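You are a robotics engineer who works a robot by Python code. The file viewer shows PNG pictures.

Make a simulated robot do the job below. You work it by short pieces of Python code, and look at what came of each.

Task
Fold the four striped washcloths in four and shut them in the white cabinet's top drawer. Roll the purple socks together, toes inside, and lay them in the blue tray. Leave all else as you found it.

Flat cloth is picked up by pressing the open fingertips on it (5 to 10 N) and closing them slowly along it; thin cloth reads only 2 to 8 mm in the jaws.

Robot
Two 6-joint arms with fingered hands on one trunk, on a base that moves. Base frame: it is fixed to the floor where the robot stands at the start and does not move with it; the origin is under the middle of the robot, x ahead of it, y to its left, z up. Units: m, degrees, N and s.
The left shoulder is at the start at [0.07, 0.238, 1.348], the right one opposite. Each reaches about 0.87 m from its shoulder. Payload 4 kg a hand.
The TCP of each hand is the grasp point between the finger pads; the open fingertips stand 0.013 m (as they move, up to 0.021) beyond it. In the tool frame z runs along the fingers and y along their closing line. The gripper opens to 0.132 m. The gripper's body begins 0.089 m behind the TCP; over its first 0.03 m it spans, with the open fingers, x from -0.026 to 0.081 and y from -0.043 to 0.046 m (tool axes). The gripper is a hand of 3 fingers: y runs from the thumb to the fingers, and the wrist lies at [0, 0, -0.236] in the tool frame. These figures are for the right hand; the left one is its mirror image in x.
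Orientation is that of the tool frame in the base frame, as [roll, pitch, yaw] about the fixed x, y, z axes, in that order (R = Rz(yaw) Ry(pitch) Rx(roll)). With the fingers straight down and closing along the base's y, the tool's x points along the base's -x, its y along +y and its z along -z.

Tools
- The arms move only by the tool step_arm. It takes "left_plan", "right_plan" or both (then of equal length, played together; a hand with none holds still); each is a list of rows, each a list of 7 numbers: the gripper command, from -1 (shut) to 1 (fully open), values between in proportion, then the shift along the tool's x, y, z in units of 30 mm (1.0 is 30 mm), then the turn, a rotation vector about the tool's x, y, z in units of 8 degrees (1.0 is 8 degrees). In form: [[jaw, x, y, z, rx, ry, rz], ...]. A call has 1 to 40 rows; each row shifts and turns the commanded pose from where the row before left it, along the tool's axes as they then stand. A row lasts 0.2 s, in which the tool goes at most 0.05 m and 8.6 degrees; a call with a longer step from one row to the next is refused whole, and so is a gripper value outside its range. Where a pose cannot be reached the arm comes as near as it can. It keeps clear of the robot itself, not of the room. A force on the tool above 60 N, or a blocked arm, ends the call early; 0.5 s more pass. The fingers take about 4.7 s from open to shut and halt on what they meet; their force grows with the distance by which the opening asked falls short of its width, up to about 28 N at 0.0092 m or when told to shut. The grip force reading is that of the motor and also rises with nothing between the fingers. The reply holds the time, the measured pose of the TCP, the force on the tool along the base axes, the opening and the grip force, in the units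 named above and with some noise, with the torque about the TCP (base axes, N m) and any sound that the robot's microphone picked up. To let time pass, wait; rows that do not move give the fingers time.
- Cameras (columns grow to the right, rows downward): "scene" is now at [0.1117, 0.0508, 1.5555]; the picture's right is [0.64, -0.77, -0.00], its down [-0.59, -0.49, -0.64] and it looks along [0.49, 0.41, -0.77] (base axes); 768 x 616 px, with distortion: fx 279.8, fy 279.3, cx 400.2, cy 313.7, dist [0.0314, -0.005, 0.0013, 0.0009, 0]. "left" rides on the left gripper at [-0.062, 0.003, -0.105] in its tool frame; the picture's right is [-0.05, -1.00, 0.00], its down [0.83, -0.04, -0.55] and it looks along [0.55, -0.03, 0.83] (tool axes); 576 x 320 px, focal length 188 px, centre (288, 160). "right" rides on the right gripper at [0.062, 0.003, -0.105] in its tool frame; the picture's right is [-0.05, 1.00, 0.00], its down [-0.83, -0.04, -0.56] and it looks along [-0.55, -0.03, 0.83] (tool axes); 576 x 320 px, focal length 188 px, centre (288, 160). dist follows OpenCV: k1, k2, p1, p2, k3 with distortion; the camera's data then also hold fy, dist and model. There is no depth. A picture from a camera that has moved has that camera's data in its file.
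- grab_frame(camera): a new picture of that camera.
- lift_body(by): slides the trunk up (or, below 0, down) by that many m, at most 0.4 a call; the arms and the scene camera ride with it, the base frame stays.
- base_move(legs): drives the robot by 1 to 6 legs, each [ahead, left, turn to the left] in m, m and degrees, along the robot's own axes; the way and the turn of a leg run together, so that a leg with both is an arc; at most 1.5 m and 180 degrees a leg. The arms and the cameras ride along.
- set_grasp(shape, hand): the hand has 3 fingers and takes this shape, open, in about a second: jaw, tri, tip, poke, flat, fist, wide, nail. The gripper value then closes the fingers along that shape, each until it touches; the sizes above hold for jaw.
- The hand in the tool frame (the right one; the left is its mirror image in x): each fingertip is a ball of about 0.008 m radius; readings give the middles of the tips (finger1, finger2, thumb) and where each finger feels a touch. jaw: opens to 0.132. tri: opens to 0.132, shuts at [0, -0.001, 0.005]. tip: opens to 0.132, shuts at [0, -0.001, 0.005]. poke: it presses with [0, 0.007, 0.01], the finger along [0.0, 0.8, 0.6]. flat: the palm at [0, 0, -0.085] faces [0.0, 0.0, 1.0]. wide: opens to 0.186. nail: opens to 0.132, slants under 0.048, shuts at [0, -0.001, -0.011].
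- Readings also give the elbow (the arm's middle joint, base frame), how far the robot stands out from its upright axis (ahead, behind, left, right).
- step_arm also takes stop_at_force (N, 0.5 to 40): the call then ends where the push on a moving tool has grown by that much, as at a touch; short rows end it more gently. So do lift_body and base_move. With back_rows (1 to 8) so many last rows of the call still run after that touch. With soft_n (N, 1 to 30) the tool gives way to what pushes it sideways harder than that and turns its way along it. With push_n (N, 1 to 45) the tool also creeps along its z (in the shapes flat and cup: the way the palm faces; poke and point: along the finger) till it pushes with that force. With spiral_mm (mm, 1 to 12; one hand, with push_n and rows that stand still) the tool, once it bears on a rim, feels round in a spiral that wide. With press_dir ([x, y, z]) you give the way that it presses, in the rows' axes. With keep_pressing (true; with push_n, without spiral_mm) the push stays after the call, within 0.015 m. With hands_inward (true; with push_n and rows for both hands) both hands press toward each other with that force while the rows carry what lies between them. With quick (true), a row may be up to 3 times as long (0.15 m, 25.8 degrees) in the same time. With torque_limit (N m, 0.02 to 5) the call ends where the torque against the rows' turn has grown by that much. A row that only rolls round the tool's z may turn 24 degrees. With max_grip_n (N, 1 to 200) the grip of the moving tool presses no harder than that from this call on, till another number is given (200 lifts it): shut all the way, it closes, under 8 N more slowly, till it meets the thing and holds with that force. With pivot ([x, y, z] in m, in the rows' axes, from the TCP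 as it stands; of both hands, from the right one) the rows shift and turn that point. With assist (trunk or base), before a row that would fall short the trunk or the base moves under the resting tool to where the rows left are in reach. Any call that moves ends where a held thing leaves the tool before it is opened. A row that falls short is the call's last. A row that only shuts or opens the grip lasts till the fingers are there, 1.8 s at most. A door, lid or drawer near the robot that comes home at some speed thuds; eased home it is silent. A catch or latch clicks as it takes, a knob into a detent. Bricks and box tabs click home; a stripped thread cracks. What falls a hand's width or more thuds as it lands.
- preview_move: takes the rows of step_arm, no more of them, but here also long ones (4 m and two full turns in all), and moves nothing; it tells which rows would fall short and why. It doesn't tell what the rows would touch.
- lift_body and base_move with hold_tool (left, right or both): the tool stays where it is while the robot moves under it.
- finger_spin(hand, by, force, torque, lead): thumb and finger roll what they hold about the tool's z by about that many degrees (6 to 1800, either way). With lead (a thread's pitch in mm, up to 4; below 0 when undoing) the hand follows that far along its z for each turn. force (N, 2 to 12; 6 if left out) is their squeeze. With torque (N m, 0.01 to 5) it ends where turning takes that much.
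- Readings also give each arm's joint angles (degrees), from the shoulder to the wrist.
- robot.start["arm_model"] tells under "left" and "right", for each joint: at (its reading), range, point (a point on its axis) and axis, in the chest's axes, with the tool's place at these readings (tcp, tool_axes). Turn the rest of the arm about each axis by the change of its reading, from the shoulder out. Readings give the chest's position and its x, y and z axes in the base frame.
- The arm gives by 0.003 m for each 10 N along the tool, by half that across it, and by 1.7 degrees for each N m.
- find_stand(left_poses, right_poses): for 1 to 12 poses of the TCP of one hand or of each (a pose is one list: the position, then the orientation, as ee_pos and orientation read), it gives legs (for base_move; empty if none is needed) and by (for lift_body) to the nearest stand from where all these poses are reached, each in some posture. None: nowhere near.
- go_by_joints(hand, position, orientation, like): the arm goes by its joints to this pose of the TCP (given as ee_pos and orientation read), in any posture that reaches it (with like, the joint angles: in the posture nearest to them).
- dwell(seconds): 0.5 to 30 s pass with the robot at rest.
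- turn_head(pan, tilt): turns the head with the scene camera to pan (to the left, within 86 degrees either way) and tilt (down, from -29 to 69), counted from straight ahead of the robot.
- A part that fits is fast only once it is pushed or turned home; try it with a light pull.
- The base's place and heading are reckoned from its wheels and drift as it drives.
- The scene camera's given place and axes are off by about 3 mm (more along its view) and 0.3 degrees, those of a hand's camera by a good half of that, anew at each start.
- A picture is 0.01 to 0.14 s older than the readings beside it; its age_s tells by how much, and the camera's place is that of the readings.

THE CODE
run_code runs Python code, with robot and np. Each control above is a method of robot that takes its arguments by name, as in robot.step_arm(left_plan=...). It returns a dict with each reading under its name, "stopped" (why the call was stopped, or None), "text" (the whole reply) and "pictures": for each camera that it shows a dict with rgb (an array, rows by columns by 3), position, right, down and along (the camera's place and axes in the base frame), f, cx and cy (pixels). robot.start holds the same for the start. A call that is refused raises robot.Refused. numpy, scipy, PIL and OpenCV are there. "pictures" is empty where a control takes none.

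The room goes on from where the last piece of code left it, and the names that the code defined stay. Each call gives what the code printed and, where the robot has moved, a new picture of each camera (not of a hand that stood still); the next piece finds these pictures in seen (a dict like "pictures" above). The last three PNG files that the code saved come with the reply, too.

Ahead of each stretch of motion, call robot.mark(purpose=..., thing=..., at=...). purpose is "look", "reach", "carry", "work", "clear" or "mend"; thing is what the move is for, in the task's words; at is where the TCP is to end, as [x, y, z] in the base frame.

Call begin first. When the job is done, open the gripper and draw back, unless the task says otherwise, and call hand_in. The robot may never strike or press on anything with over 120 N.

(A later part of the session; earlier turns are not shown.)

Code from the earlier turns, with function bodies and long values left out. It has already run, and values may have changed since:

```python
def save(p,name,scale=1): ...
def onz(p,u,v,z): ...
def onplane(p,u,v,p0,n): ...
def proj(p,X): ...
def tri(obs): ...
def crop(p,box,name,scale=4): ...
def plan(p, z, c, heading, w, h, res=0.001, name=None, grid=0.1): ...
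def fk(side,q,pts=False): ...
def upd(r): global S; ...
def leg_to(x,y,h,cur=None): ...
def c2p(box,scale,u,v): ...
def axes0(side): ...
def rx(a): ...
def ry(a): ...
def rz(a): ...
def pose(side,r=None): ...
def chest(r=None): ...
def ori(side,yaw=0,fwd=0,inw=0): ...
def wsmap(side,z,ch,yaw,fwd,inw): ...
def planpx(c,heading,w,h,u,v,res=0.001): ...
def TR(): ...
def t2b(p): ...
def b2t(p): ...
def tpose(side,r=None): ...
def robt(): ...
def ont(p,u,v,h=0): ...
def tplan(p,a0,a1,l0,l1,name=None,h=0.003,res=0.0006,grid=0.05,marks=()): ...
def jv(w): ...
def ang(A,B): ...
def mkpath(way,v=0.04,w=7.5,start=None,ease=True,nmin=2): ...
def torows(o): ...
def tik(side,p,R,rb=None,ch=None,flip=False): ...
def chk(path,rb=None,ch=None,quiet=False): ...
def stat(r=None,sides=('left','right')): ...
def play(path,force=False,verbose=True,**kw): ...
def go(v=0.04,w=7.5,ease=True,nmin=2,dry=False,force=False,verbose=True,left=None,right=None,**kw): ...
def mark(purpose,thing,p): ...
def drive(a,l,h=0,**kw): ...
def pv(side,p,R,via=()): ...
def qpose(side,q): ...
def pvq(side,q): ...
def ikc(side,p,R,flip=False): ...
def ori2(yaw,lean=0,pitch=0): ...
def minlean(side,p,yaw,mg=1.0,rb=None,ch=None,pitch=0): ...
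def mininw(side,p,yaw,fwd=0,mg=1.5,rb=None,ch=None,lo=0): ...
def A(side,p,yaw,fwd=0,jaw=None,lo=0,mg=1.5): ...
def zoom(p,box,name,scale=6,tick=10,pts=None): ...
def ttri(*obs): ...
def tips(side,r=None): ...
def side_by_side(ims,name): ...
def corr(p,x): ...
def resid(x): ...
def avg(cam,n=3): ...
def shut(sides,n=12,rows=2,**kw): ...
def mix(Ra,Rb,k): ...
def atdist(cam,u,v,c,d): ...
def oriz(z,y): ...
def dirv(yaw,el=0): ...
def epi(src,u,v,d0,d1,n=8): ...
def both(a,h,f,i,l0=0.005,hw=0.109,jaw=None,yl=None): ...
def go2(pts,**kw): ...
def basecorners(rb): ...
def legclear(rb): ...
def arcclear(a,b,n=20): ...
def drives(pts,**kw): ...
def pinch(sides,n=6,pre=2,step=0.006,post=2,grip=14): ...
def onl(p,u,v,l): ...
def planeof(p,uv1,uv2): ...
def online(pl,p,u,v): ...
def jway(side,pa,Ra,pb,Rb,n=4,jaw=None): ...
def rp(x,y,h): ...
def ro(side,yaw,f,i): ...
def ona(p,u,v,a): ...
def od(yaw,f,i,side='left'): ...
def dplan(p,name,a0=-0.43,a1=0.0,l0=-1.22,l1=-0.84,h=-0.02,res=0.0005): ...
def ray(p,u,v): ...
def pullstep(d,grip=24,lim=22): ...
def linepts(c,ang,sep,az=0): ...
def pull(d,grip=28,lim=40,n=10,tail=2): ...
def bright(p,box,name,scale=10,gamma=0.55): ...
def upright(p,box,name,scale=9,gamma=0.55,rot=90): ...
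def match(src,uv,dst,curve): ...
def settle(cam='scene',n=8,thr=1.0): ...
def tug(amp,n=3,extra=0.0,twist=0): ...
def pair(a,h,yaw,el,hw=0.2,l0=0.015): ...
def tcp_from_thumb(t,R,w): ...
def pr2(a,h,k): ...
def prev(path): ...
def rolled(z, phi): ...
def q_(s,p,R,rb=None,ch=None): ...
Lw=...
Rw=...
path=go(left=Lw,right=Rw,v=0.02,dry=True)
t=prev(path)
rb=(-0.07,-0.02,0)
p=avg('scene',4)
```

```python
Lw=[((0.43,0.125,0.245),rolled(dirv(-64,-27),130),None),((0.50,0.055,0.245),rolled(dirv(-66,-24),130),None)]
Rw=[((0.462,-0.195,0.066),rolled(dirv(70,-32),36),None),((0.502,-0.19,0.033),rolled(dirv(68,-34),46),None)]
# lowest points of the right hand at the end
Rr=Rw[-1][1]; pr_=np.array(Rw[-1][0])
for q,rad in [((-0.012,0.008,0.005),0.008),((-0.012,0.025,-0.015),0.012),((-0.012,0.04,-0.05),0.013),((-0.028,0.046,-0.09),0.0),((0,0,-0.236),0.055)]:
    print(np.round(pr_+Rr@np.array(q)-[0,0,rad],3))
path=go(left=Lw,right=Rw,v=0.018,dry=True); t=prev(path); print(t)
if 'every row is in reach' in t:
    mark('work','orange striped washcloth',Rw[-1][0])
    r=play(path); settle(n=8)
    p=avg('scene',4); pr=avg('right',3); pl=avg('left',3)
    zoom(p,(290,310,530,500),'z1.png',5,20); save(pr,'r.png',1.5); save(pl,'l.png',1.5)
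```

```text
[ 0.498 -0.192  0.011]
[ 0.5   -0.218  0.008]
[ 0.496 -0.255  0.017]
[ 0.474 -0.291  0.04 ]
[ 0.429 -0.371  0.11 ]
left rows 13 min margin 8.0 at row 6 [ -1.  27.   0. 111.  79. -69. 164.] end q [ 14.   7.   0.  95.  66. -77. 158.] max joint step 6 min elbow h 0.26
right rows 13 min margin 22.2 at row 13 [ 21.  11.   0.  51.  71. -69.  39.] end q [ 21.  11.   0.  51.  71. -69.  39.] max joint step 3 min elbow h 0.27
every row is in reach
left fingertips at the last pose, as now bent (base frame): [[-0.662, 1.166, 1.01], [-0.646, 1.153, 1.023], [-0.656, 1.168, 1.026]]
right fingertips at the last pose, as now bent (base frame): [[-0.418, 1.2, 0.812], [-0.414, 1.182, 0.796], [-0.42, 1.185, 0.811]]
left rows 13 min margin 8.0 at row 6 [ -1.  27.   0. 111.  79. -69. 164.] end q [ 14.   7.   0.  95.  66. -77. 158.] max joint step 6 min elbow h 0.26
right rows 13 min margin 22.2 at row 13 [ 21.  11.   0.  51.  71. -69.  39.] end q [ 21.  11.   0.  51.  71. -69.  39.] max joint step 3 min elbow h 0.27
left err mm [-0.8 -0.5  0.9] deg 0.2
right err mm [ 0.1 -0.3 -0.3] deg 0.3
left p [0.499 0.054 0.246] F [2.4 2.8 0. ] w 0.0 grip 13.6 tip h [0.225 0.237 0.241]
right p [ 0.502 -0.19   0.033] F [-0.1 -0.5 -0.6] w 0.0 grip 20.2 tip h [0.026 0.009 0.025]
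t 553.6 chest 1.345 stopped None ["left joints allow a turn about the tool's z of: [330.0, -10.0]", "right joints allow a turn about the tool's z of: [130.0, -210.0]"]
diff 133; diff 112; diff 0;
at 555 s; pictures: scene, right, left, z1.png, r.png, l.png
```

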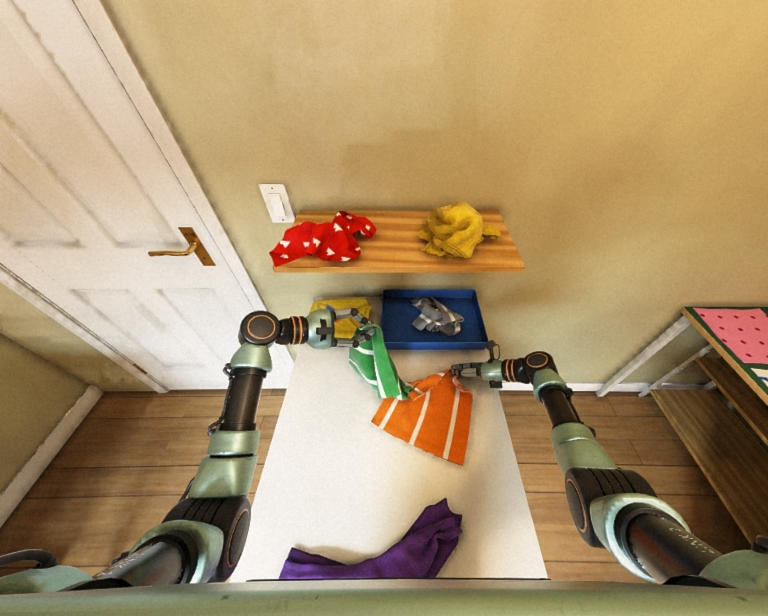

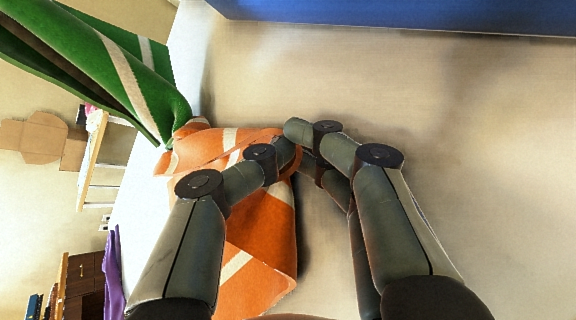

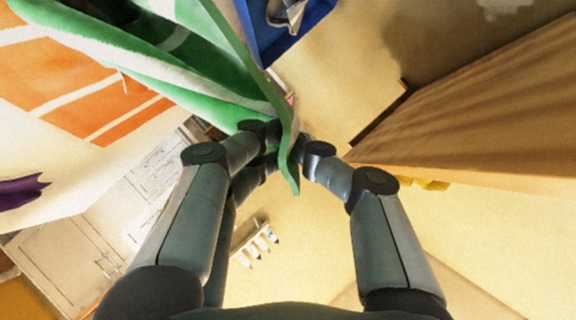

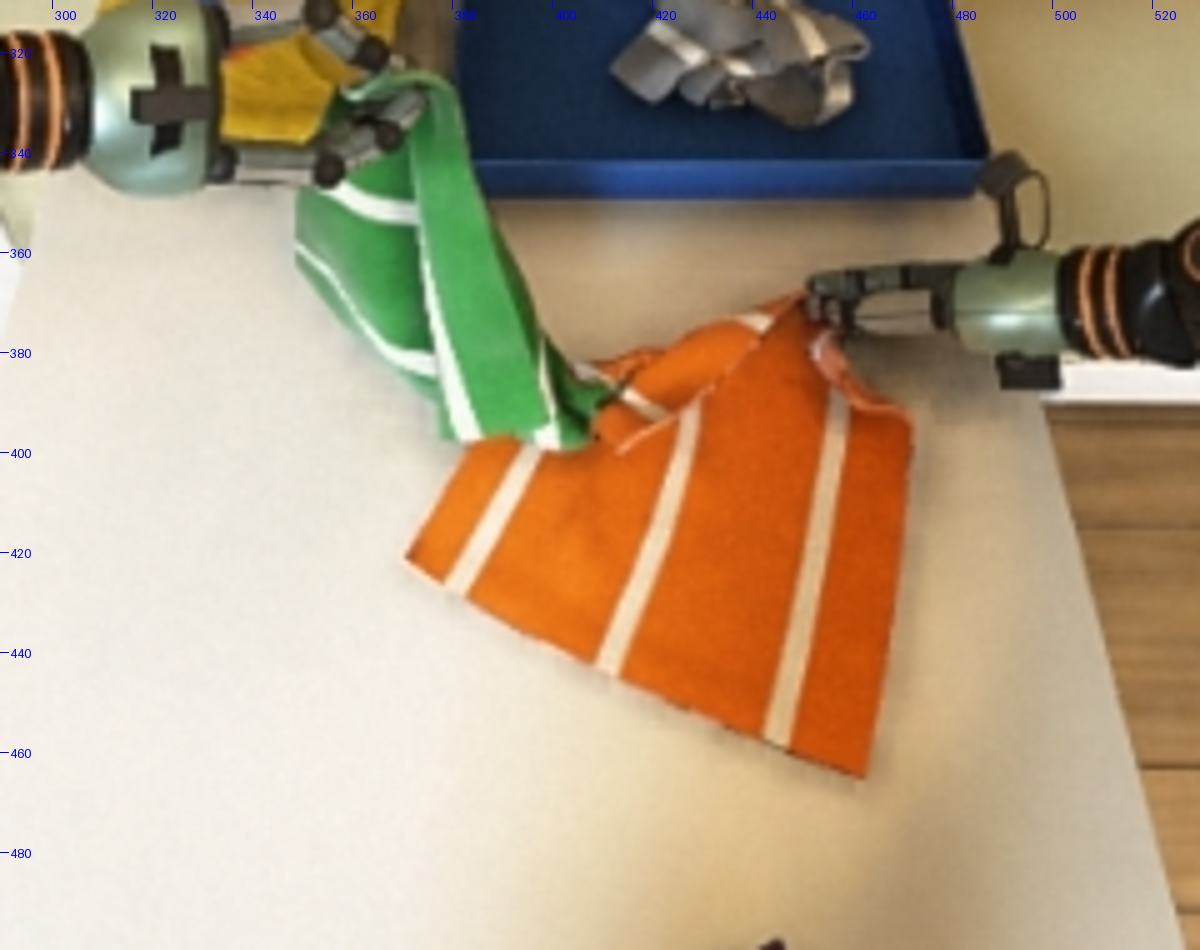

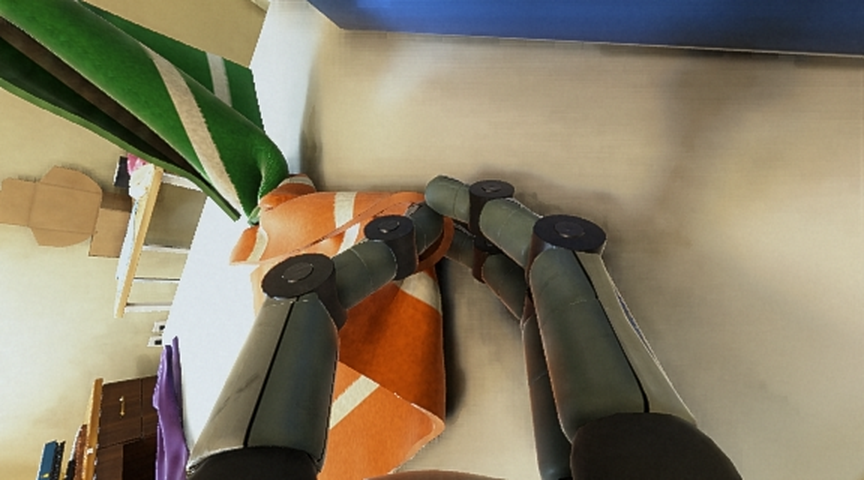

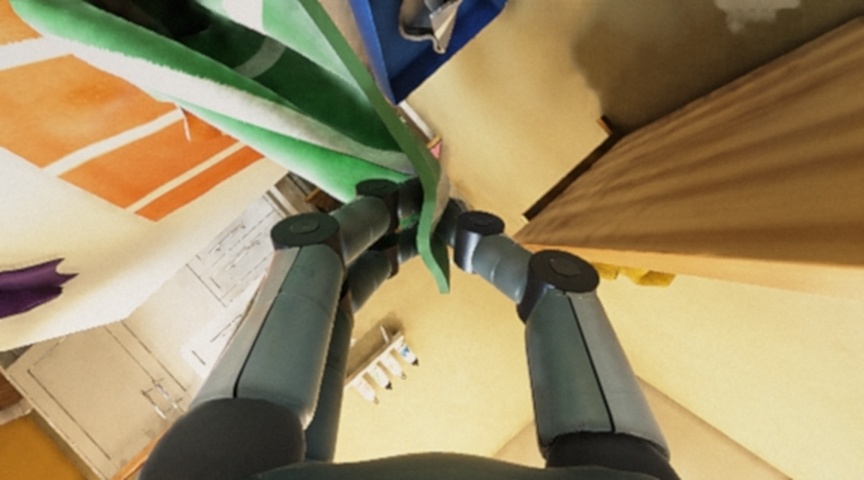

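```python
p=avg('scene',8); pr=avg('right',5); pl=avg('left',5)
zoom(p,(360,350,490,430),'z1.png',10,10)
zoom(pr,(100,60,360,320),'z2.png',4,20)
print('O2',ont(p,370.5,421,0.003),'O4',ont(p,462.5,465,0.003),'foldend',ttri((p,472,393),(pr,296,285)))
print('O1',ttri((p,413,400),(pr,154,175)))
print('link',ttri((p,412,388),(pr,178,130)))
```

```text
O2 [0.363 0.056 0.003] O4 [ 0.255 -0.18   0.003] foldend (array([ 0.434, -0.234,  0.025]), array([1., 5.]))
O1 (array([ 0.399, -0.06 ,  0.058]), array([0.1, 0.4]))
link (array([ 0.447, -0.056,  0.046]), array([2.6, 7. ]))
at 555 s; pictures: z1.png, z2.png
```

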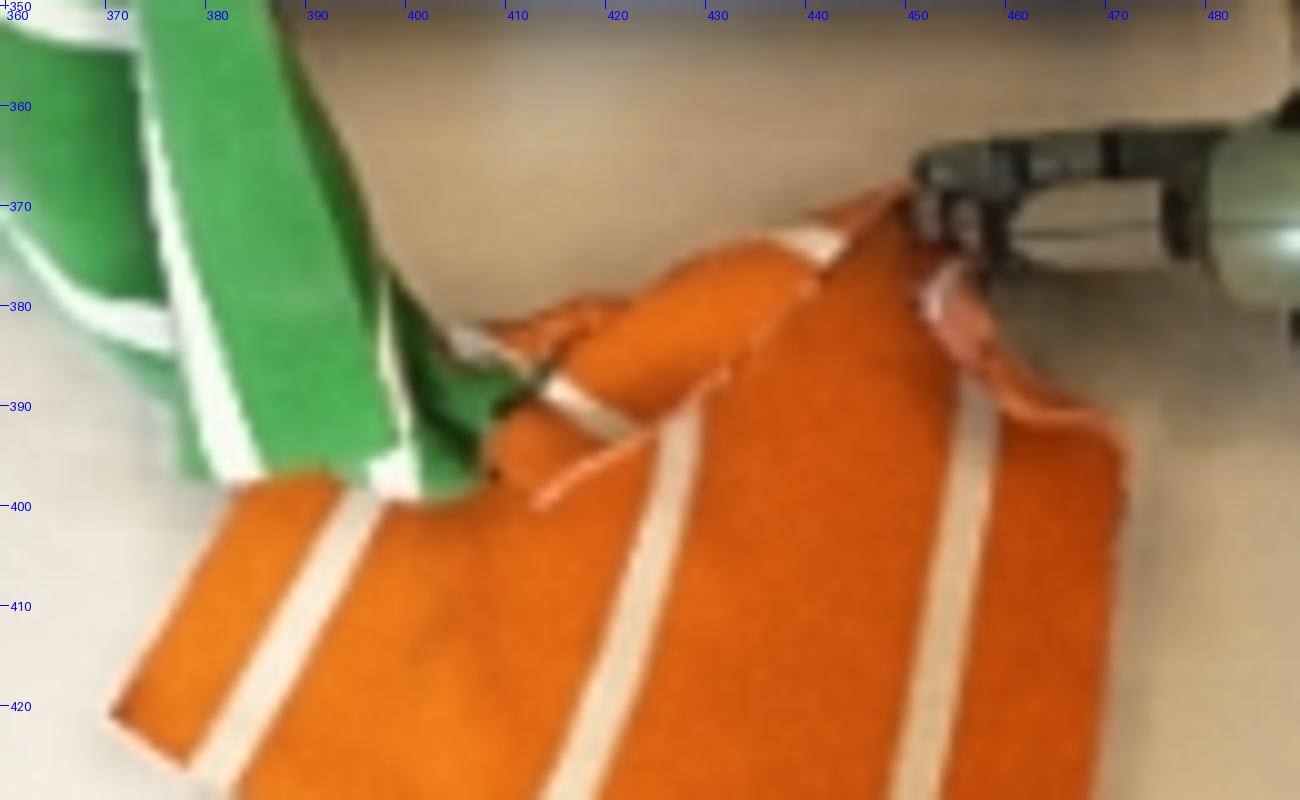

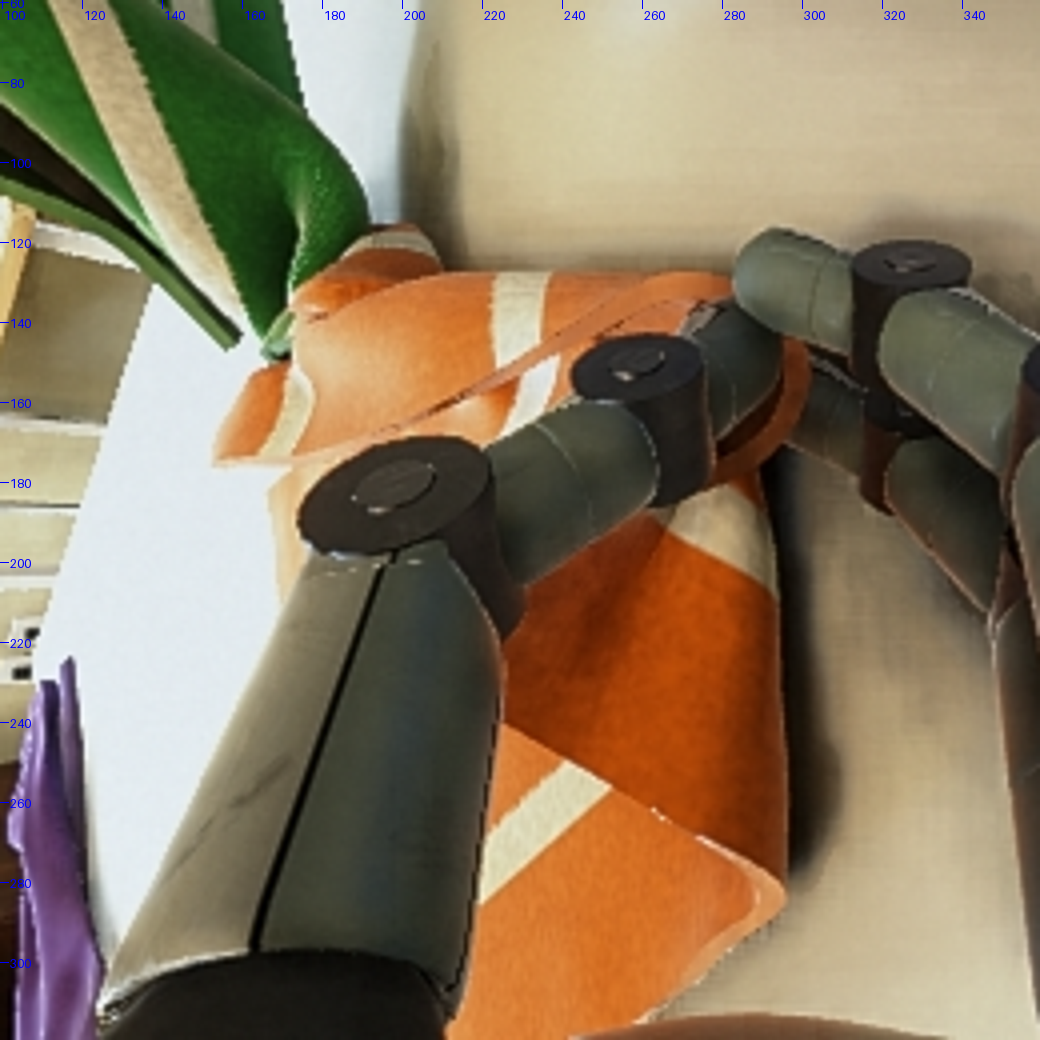

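```python
p0,R0=tpose('right')
R1=rolled(dirv(68,-36),34)
Rw=[(p0-0.009*R0[:,1]+[0,0,-0.002],R0,0.018),((0.515,-0.222,0.034),R1,0.02),((0.522,-0.262,0.04),R1,0.022),((0.50,-0.29,0.10),rolled(dirv(62,-36),20),0.03)]
path=go(right=Rw,v=0.016,dry=True); t=prev(path); print(t)
if 'every row is in reach' in t:
    mark('clear','orange striped washcloth',Rw[-1][0])
    r=play(path); settle(n=6)
    p=avg('scene',4); pr=avg('right',3)
    zoom(p,(330,310,530,480),'z1.png',6,20); save(pr,'r.png',1.5)
```

```text
right rows 15 min margin 17.8 at row 9 [ 30.  17.   0.  38.  73. -72.  21.] end q [ 15.  25.   0.  68.  77. -72.  27.] max joint step 7 min elbow h 0.28
every row is in reach
right fingertips at the last pose, as now bent (base frame): [[-0.321, 1.206, 0.883], [-0.312, 1.195, 0.863], [-0.32, 1.192, 0.877]]
right rows 15 min margin 17.8 at row 9 [ 30.  17.   0.  38.  73. -72.  21.] end q [ 15.  25.   0.  68.  77. -72.  27.] max joint step 7 min elbow h 0.28
right err mm [-0.1 -0.3 -0.1] deg 0.4
right p [ 0.5  -0.29  0.1 ] F [ 0.1 -0.5 -0.9] w 0.0291 grip 0.1 tip h [0.092 0.073 0.097]
t 558.2 chest 1.345 stopped None ["right joints allow a turn about the tool's z of: [140.0, -200.0]"]
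diff 0;
at 558 s; pictures: scene, right, z1.png, r.png
```

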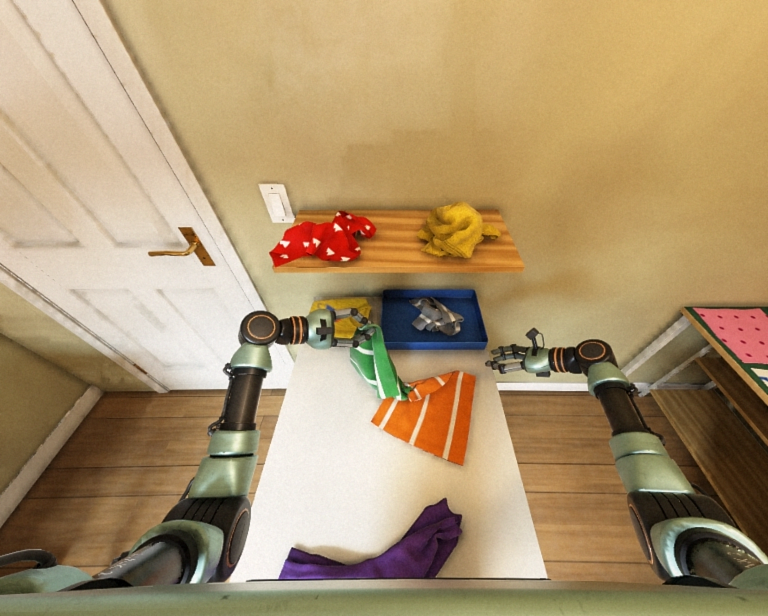

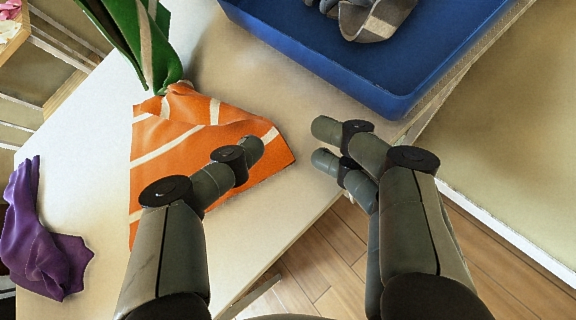

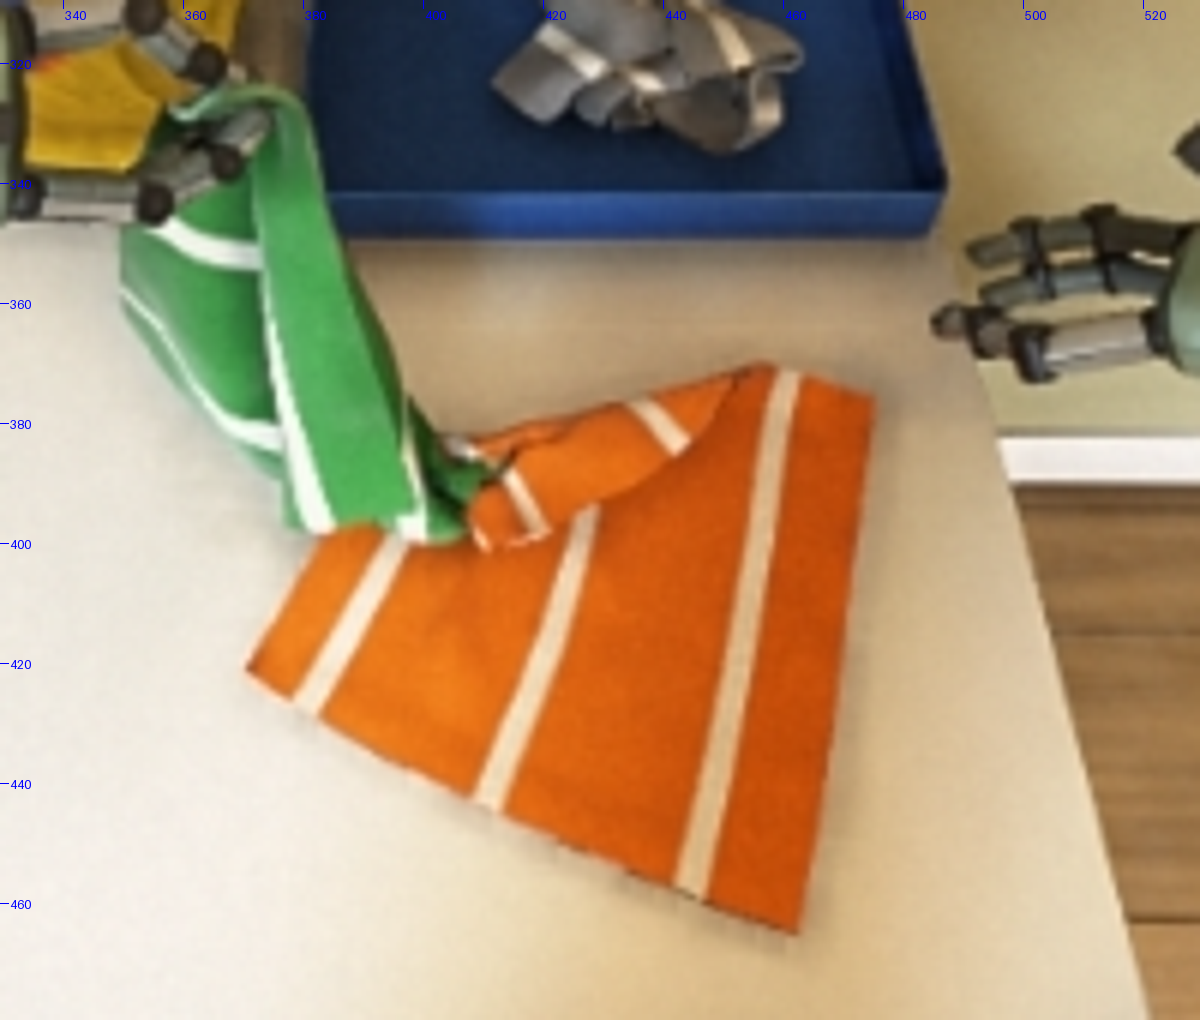

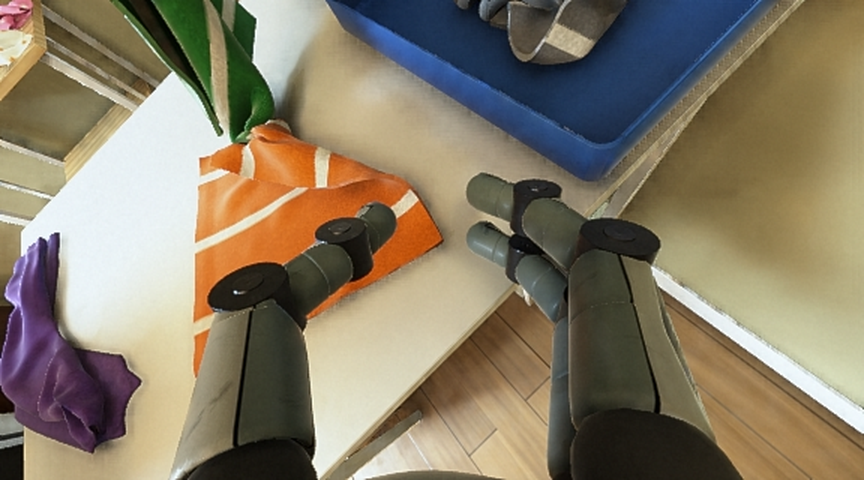

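```python
RD=rolled(dirv(70,-36),0)
print(q_('right',(0.355,-0.025,0.026),RD),q_('right',(0.275,-0.02,0.026),RD))
Rw=[((0.41,-0.17,0.10),rolled(dirv(66,-36),8),0.02),((0.352,-0.035,0.06),RD,0.012),((0.348,-0.025,0.036),RD,0.012)]
path=go(right=Rw,v=0.035,dry=True); t=prev(path); print(t)
if 'every row is in reach' in t:
    mark('reach','orange striped washcloth',(0.348,-0.025,0.026))
    r=play(path)
    r=go(right=[((0.348,-0.025,0.018),RD,None)],v=0.003,ease=False,stop_at_force=2.5)
    p=avg('scene',4); pr=avg('right',3)
    zoom(p,(330,310,530,480),'z1.png',6,20); save(pr,'r.png',1.5)
```

```text
[ -8  -9   0  87  46 -67   3] m-0 [-22 -12   0  99  45 -68  -1] m-3
right rows 12 min margin -0.6 at row 12 [-10. -10.   0.  91.  45. -69.   5.] end q [-10. -10.   0.  91.  45. -69.   5.] max joint step 6 min elbow h 0.25
every row is in reach
right fingertips at the last pose, as now bent (base frame): [[-0.571, 1.042, 0.821], [-0.557, 1.039, 0.802], [-0.575, 0.995, 0.812]]
right rows 12 min margin -0.6 at row 12 [-10. -10.   0.  91.  45. -69.   5.] end q [-10. -10.   0.  91.  45. -69.   5.] max joint step 6 min elbow h 0.25
right rows 12 min margin -0.6 at row 12 [-10. -10.   0.  91.  45. -69.   5.] end q [-10. -10.   0.  91.  45. -69.   5.] max joint step 6 min elbow h 0.25
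Traceback (most recent call last):
  File "code213", line 7, in <module>
    r=play(path)
  File "code14", line 68, in play
    chk(path); raise RuntimeError('path not feasible')
               ^^^^^^^^^^^^^^^^^^^^^^^^^^^^^^^^^^^^^^^
RuntimeError: path not feasible
at 558 s; pictures: scene
```

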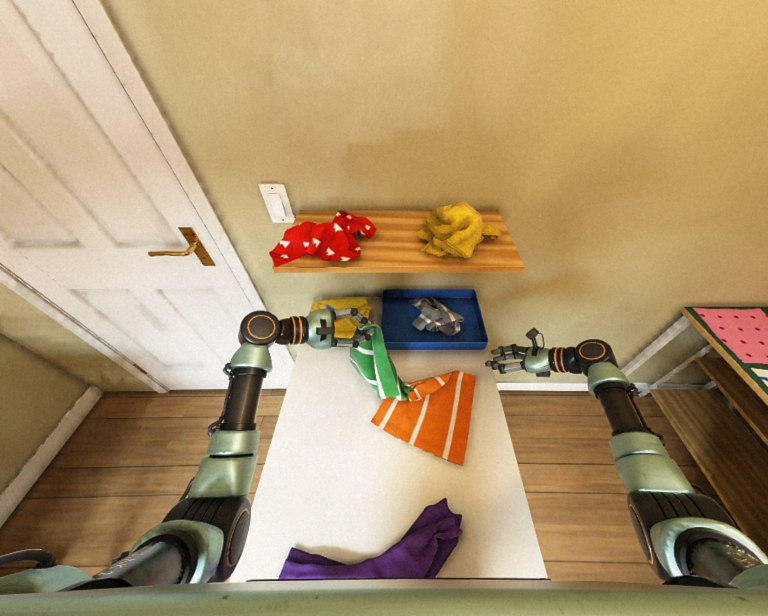

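```python
RD=rolled(dirv(86,-30),0)
print(q_('right',(0.348,-0.025,0.026),RD),q_('right',(0.27,-0.02,0.026),RD))
Rw=[((0.40,-0.17,0.10),rolled(dirv(75,-33),8),0.02),((0.347,-0.045,0.062),RD,0.012),((0.345,-0.025,0.036),RD,0.012)]
path=go(right=Rw,v=0.035,dry=True); t=prev(path); print(t)
if 'every row is in reach' in t:
    mark('reach','orange striped washcloth',(0.345,-0.025,0.026))
    r=play(path)
    r=go(right=[((0.345,-0.025,0.018),RD,None)],v=0.003,ease=False,stop_at_force=2.5)
    p=avg('scene',4); pr=avg('right',3)
    zoom(p,(330,310,530,480),'z1.png',6,20); save(pr,'r.png',1.5)
```

```text
[  1  -5   0  75  57 -79 -10] m5 [-13  -6   0  88  55 -79 -11] m3
right rows 12 min margin 4.5 at row 12 [ -0.  -5.   0.  78.  56. -80.  -8.] end q [ -0.  -5.   0.  78.  56. -80.  -8.] max joint step 6 min elbow h 0.25
every row is in reach
right fingertips at the last pose, as now bent (base frame): [[-0.577, 1.037, 0.822], [-0.565, 1.037, 0.801], [-0.569, 0.99, 0.812]]
right rows 12 min margin 4.5 at row 12 [ -0.  -5.   0.  78.  56. -80.  -8.] end q [ -0.  -5.   0.  78.  56. -80.  -8.] max joint step 6 min elbow h 0.25
right err mm [ 0.1 -0.4 -0.1] deg 0.2
right p [ 0.345 -0.025  0.036] F [ 0.3 -0.4 -0.6] w 0.0115 grip 0.1 tip h [0.036 0.015 0.026]
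t 561.7 chest 1.345 stopped None ["right joints allow a turn about the tool's z of: [180.0, -160.0]"]
right rows 6 min margin 4.6 at row 1 [  0.  -5.   0.  77.  56. -80.  -9.] end q [  1.  -5.   0.  73.  57. -78. -11.] max joint step 1 min elbow h 0.25
right err mm [ 0.4 -0.4  7. ] deg 0.2
right p [ 0.345 -0.025  0.025] F [ 0.2 -0.2  0.9] w 0.0115 grip 0.1 tip h [0.025 0.004 0.015]
t 563.3 chest 1.345 stopped stopped in row 6 (right hand): the force on the tool changed by as much as was asked; the commanded pose now lies on the row's line, as far along as the tool got ["right joints allow a turn about the tool's z of: [180.0, -160.0]", "stopped in row 6 (right hand): the force on the tool changed by as much as was asked; the commanded pose now lies on the row's line, as far along as the tool got"]
at 564 s; pictures: scene, right, z1.png, r.png
```

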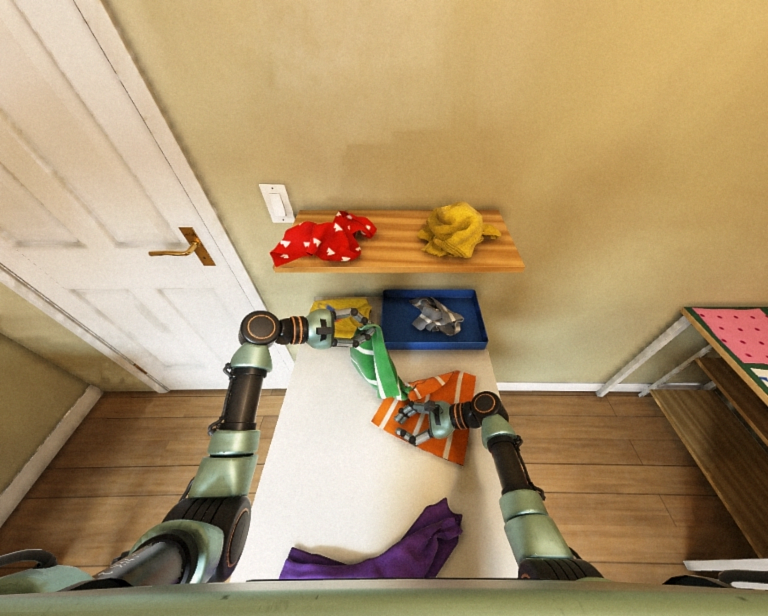

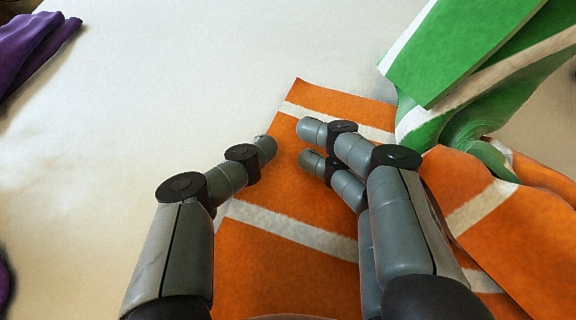

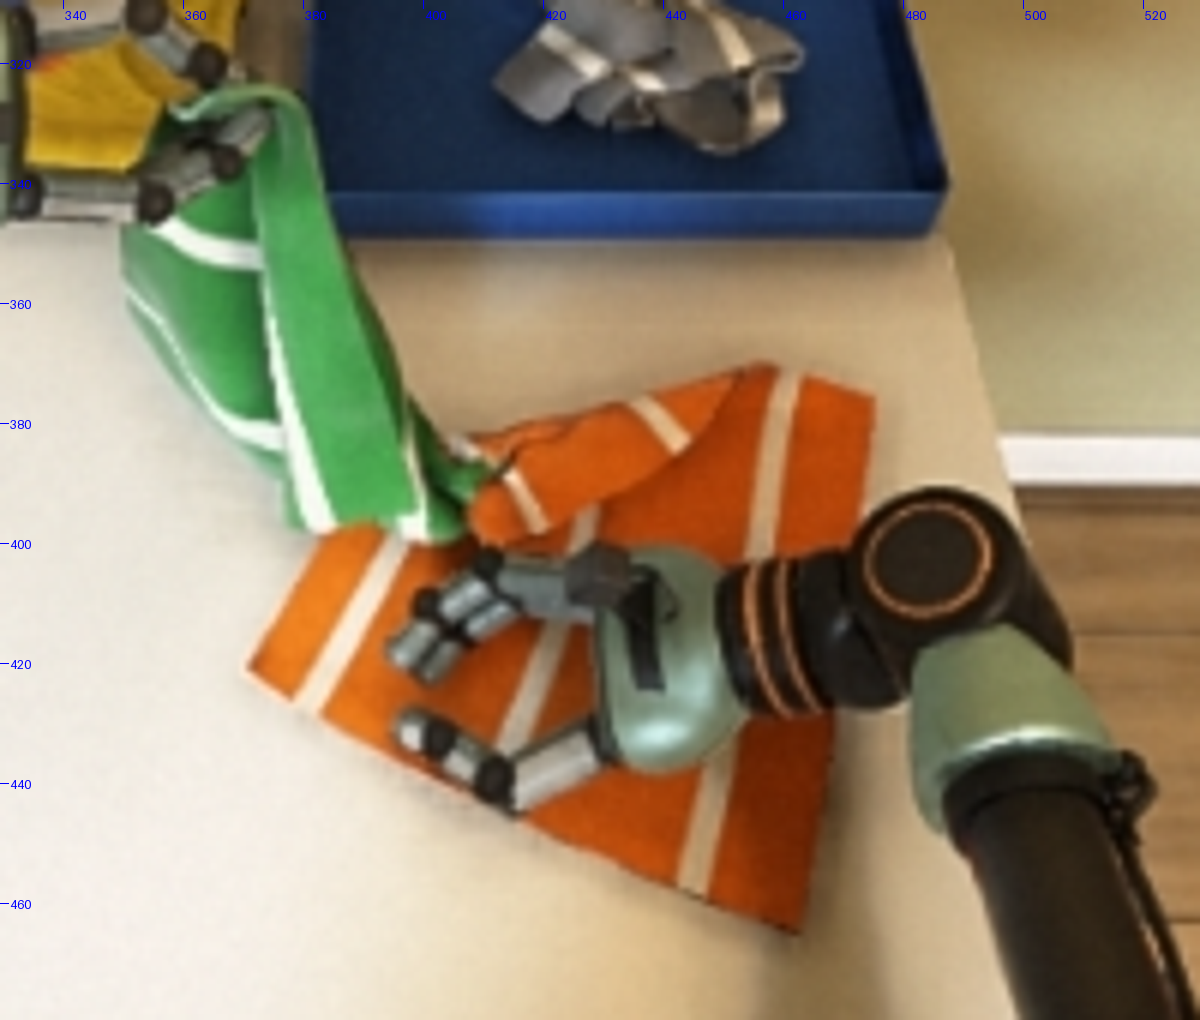

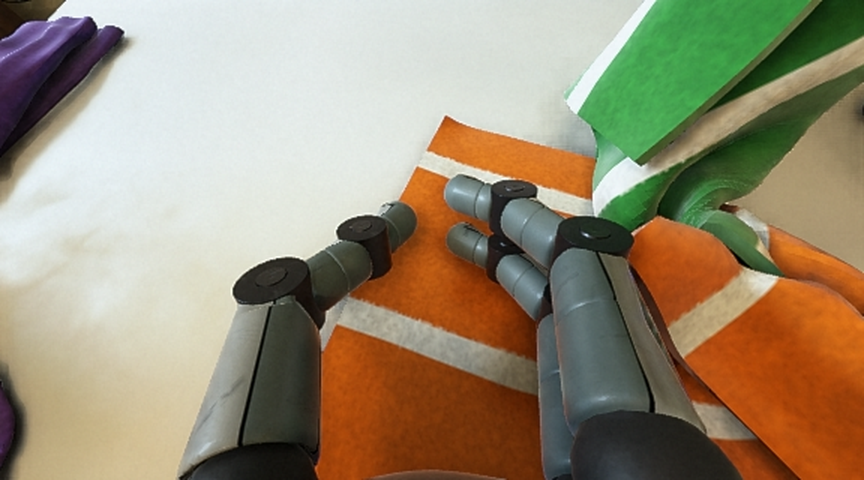

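```python
RLn=tpose('left')[1]
Rw=[((0.343,-0.025,0.0225),RD,None),((0.266,-0.022,0.0225),RD,None)]
Lw=[((0.498,0.055,0.245),RLn,None),((0.462,0.085,0.243),RLn,None)]
path=go(left=Lw,right=Rw,v=[0.004,0.012],dry=True); t=prev(path); print(t)
if 'every row is in reach' in t:
    mark('work','orange striped washcloth',Rw[-1][0])
    r=play(path); settle(n=5)
    p=avg('scene',4); pr=avg('right',3)
    zoom(p,(320,330,520,500),'z1.png',6,20); save(pr,'r.png',2)
```

```text
left rows 10 min margin 12.6 at row 10 [  7.  14.   0. 102.  73. -75. 159.] end q [  7.  14.   0. 102.  73. -75. 159.] max joint step 1 min elbow h 0.26
right rows 10 min margin 3.2 at row 10 [-13.  -6.   0.  88.  56. -79. -11.] end q [-13.  -6.   0.  88.  56. -79. -11.] max joint step 2 min elbow h 0.25
every row is in reach
left fingertips at the last pose, as now bent (base frame): [[-0.688, 1.126, 1.008], [-0.673, 1.113, 1.021], [-0.682, 1.128, 1.024]]
right fingertips at the last pose, as now bent (base frame): [[-0.573, 0.948, 0.808], [-0.561, 0.949, 0.787], [-0.566, 0.92, 0.798]]
left rows 10 min margin 12.6 at row 10 [  7.  14.   0. 102.  73. -75. 159.] end q [  7.  14.   0. 102.  73. -75. 159.] max joint step 1 min elbow h 0.26
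right rows 10 min margin 3.2 at row 10 [-13.  -6.   0.  88.  56. -79. -11.] end q [-13.  -6.   0.  88.  56. -79. -11.] max joint step 2 min elbow h 0.25
left err mm [-0.4  0.1  0.4] deg 0.0
right err mm [1.7 0.9 1.5] deg 0.5
left p [0.462 0.085 0.243] F [2.5 2.5 0. ] w 0.0 grip 13.3 tip h [0.223 0.235 0.238]
right p [ 0.268 -0.021  0.024] F [1.8 0.5 5.1] w 0.0118 grip 0.0 tip h [0.024 0.003 0.014]
t 566.0 chest 1.345 stopped None ["left joints allow a turn about the tool's z of: [330.0, -10.0]", "right joints allow a turn about the tool's z of: [180.0, -160.0]"]
diff 0;
at 567 s; pictures: scene, right, left, z1.png, r.png
```

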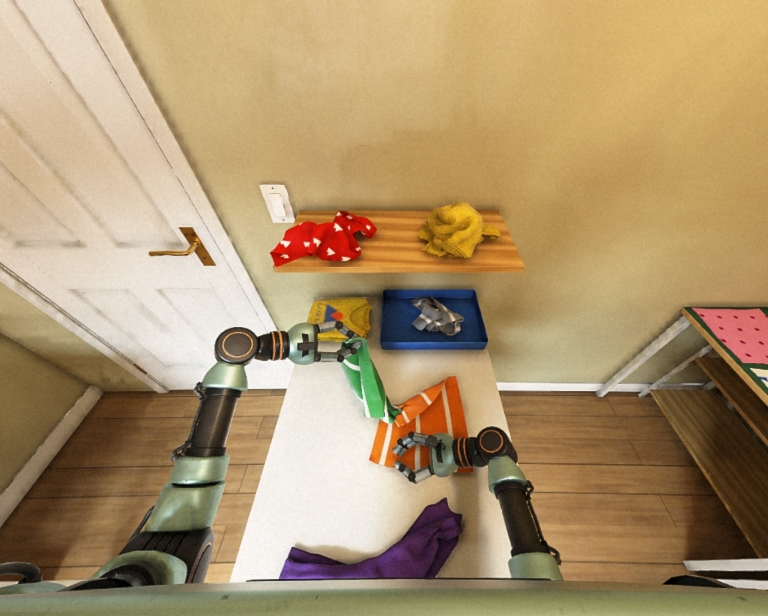

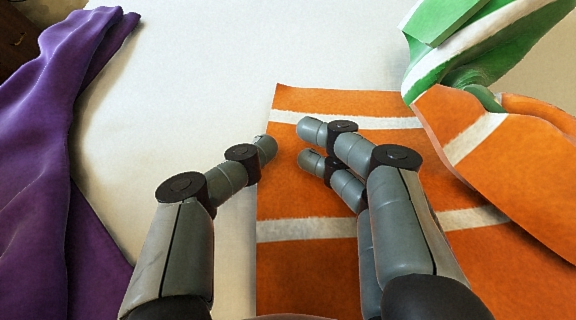

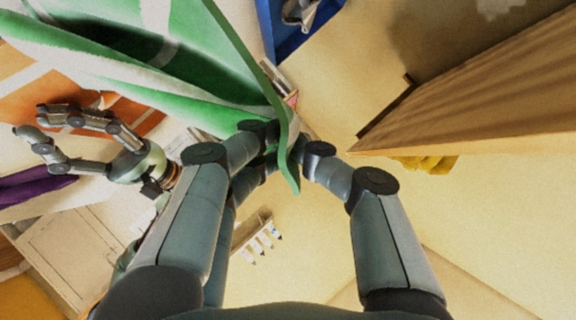

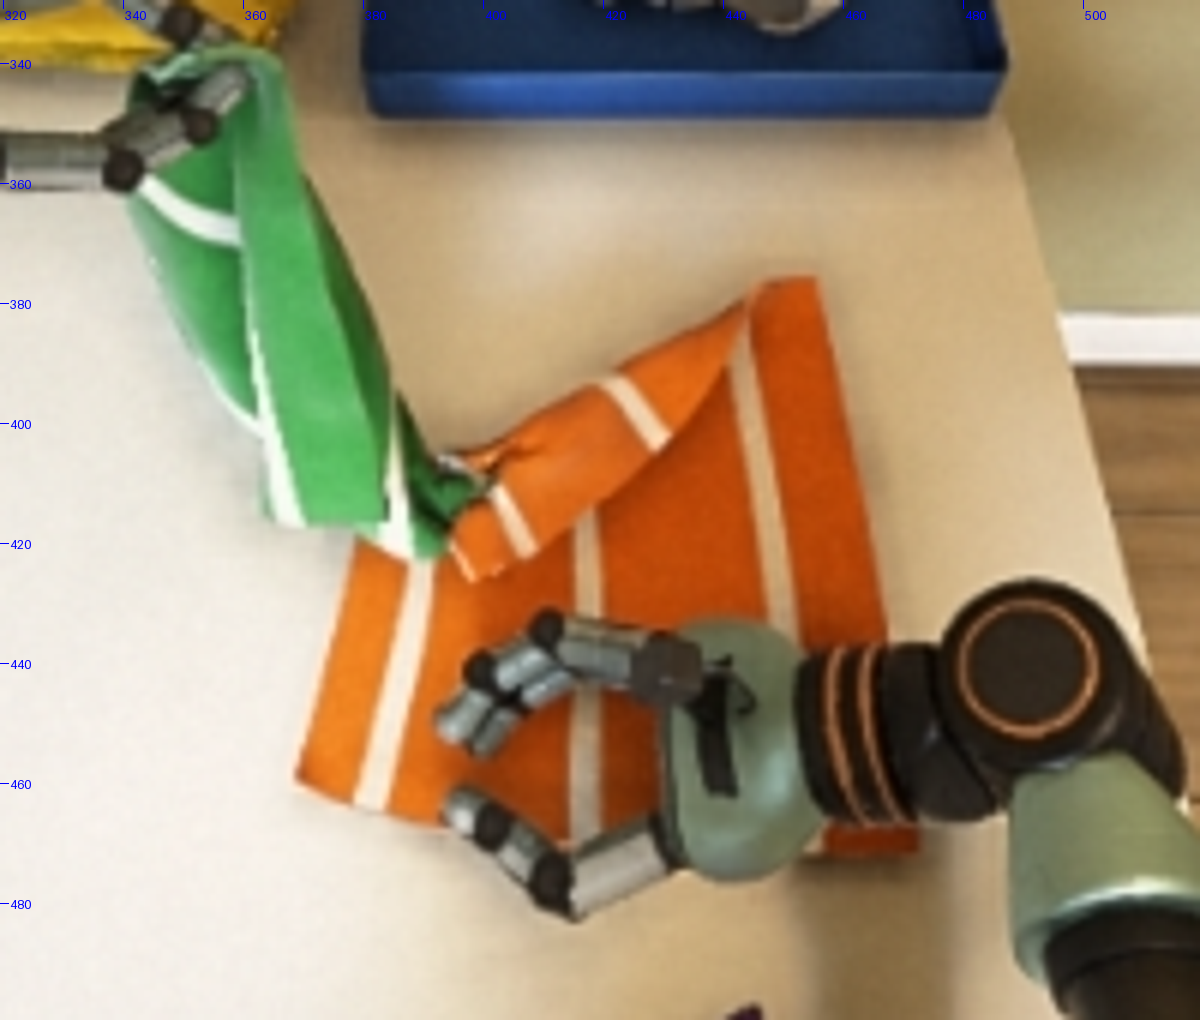

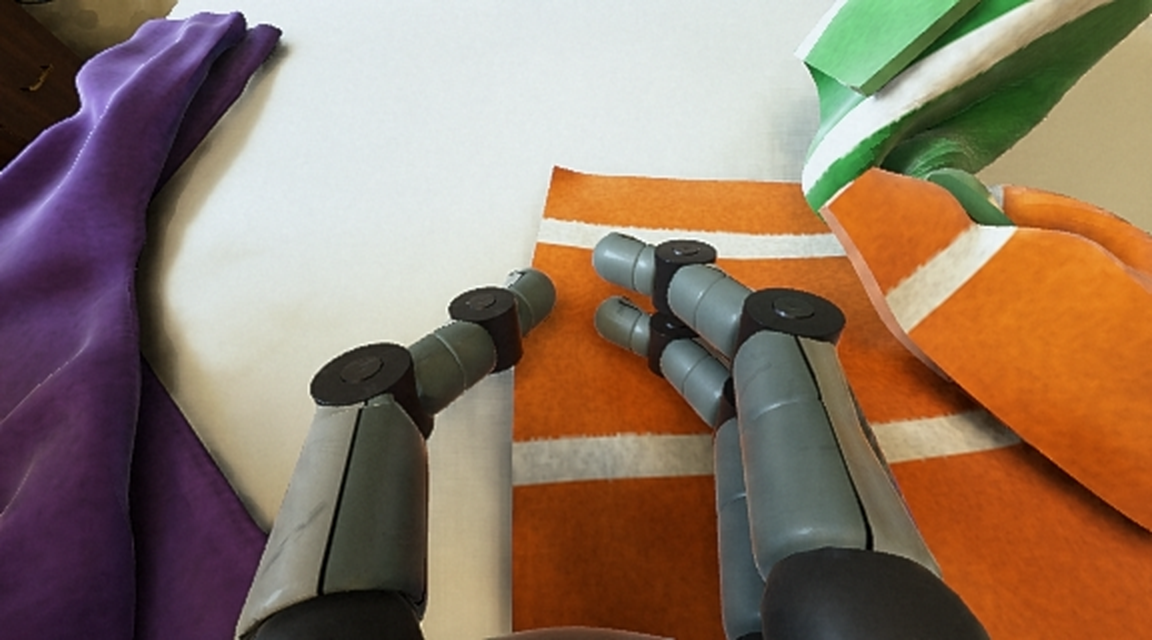

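```python
p=avg('scene',8); pr=avg('right',5); pl=avg('left',5)
zoom(p,(345,370,425,440),'z1.png',14,10)
zoom(pr,(380,0,576,130),'z2.png',6,10)
print('P1',ttri((p,383.5,416),(pr,432,47.5)))
print('stripe end',ttri((p,368,417),(pr,401,29)))
print('O2',ont(p,368.5,459,0.003),ont(pr,277,83,0.003),'O4',ont(p,472.5,471,0.003),'O5',ont(p,455.5,375.5,0.003))
print('O1',ttri((p,398,426),(pr,410,106)))
print('link',ttri((p,401,410),(pr,500,111)))
```

```text
P1 (array([0.354, 0.018, 0.059]), array([0.3, 1.6]))
stripe end (array([0.358, 0.059, 0.046]), array([0.5, 1.8]))
O2 [0.268 0.055 0.003] [0.263 0.066 0.003] O4 [ 0.241 -0.202  0.003] O5 [ 0.503 -0.197  0.003]
O1 (array([ 0.33 , -0.019,  0.054]), array([0. , 0.2]))
link (array([ 0.372, -0.028,  0.054]), array([0.2, 1.5]))
at 567 s; pictures: z1.png, z2.png
```

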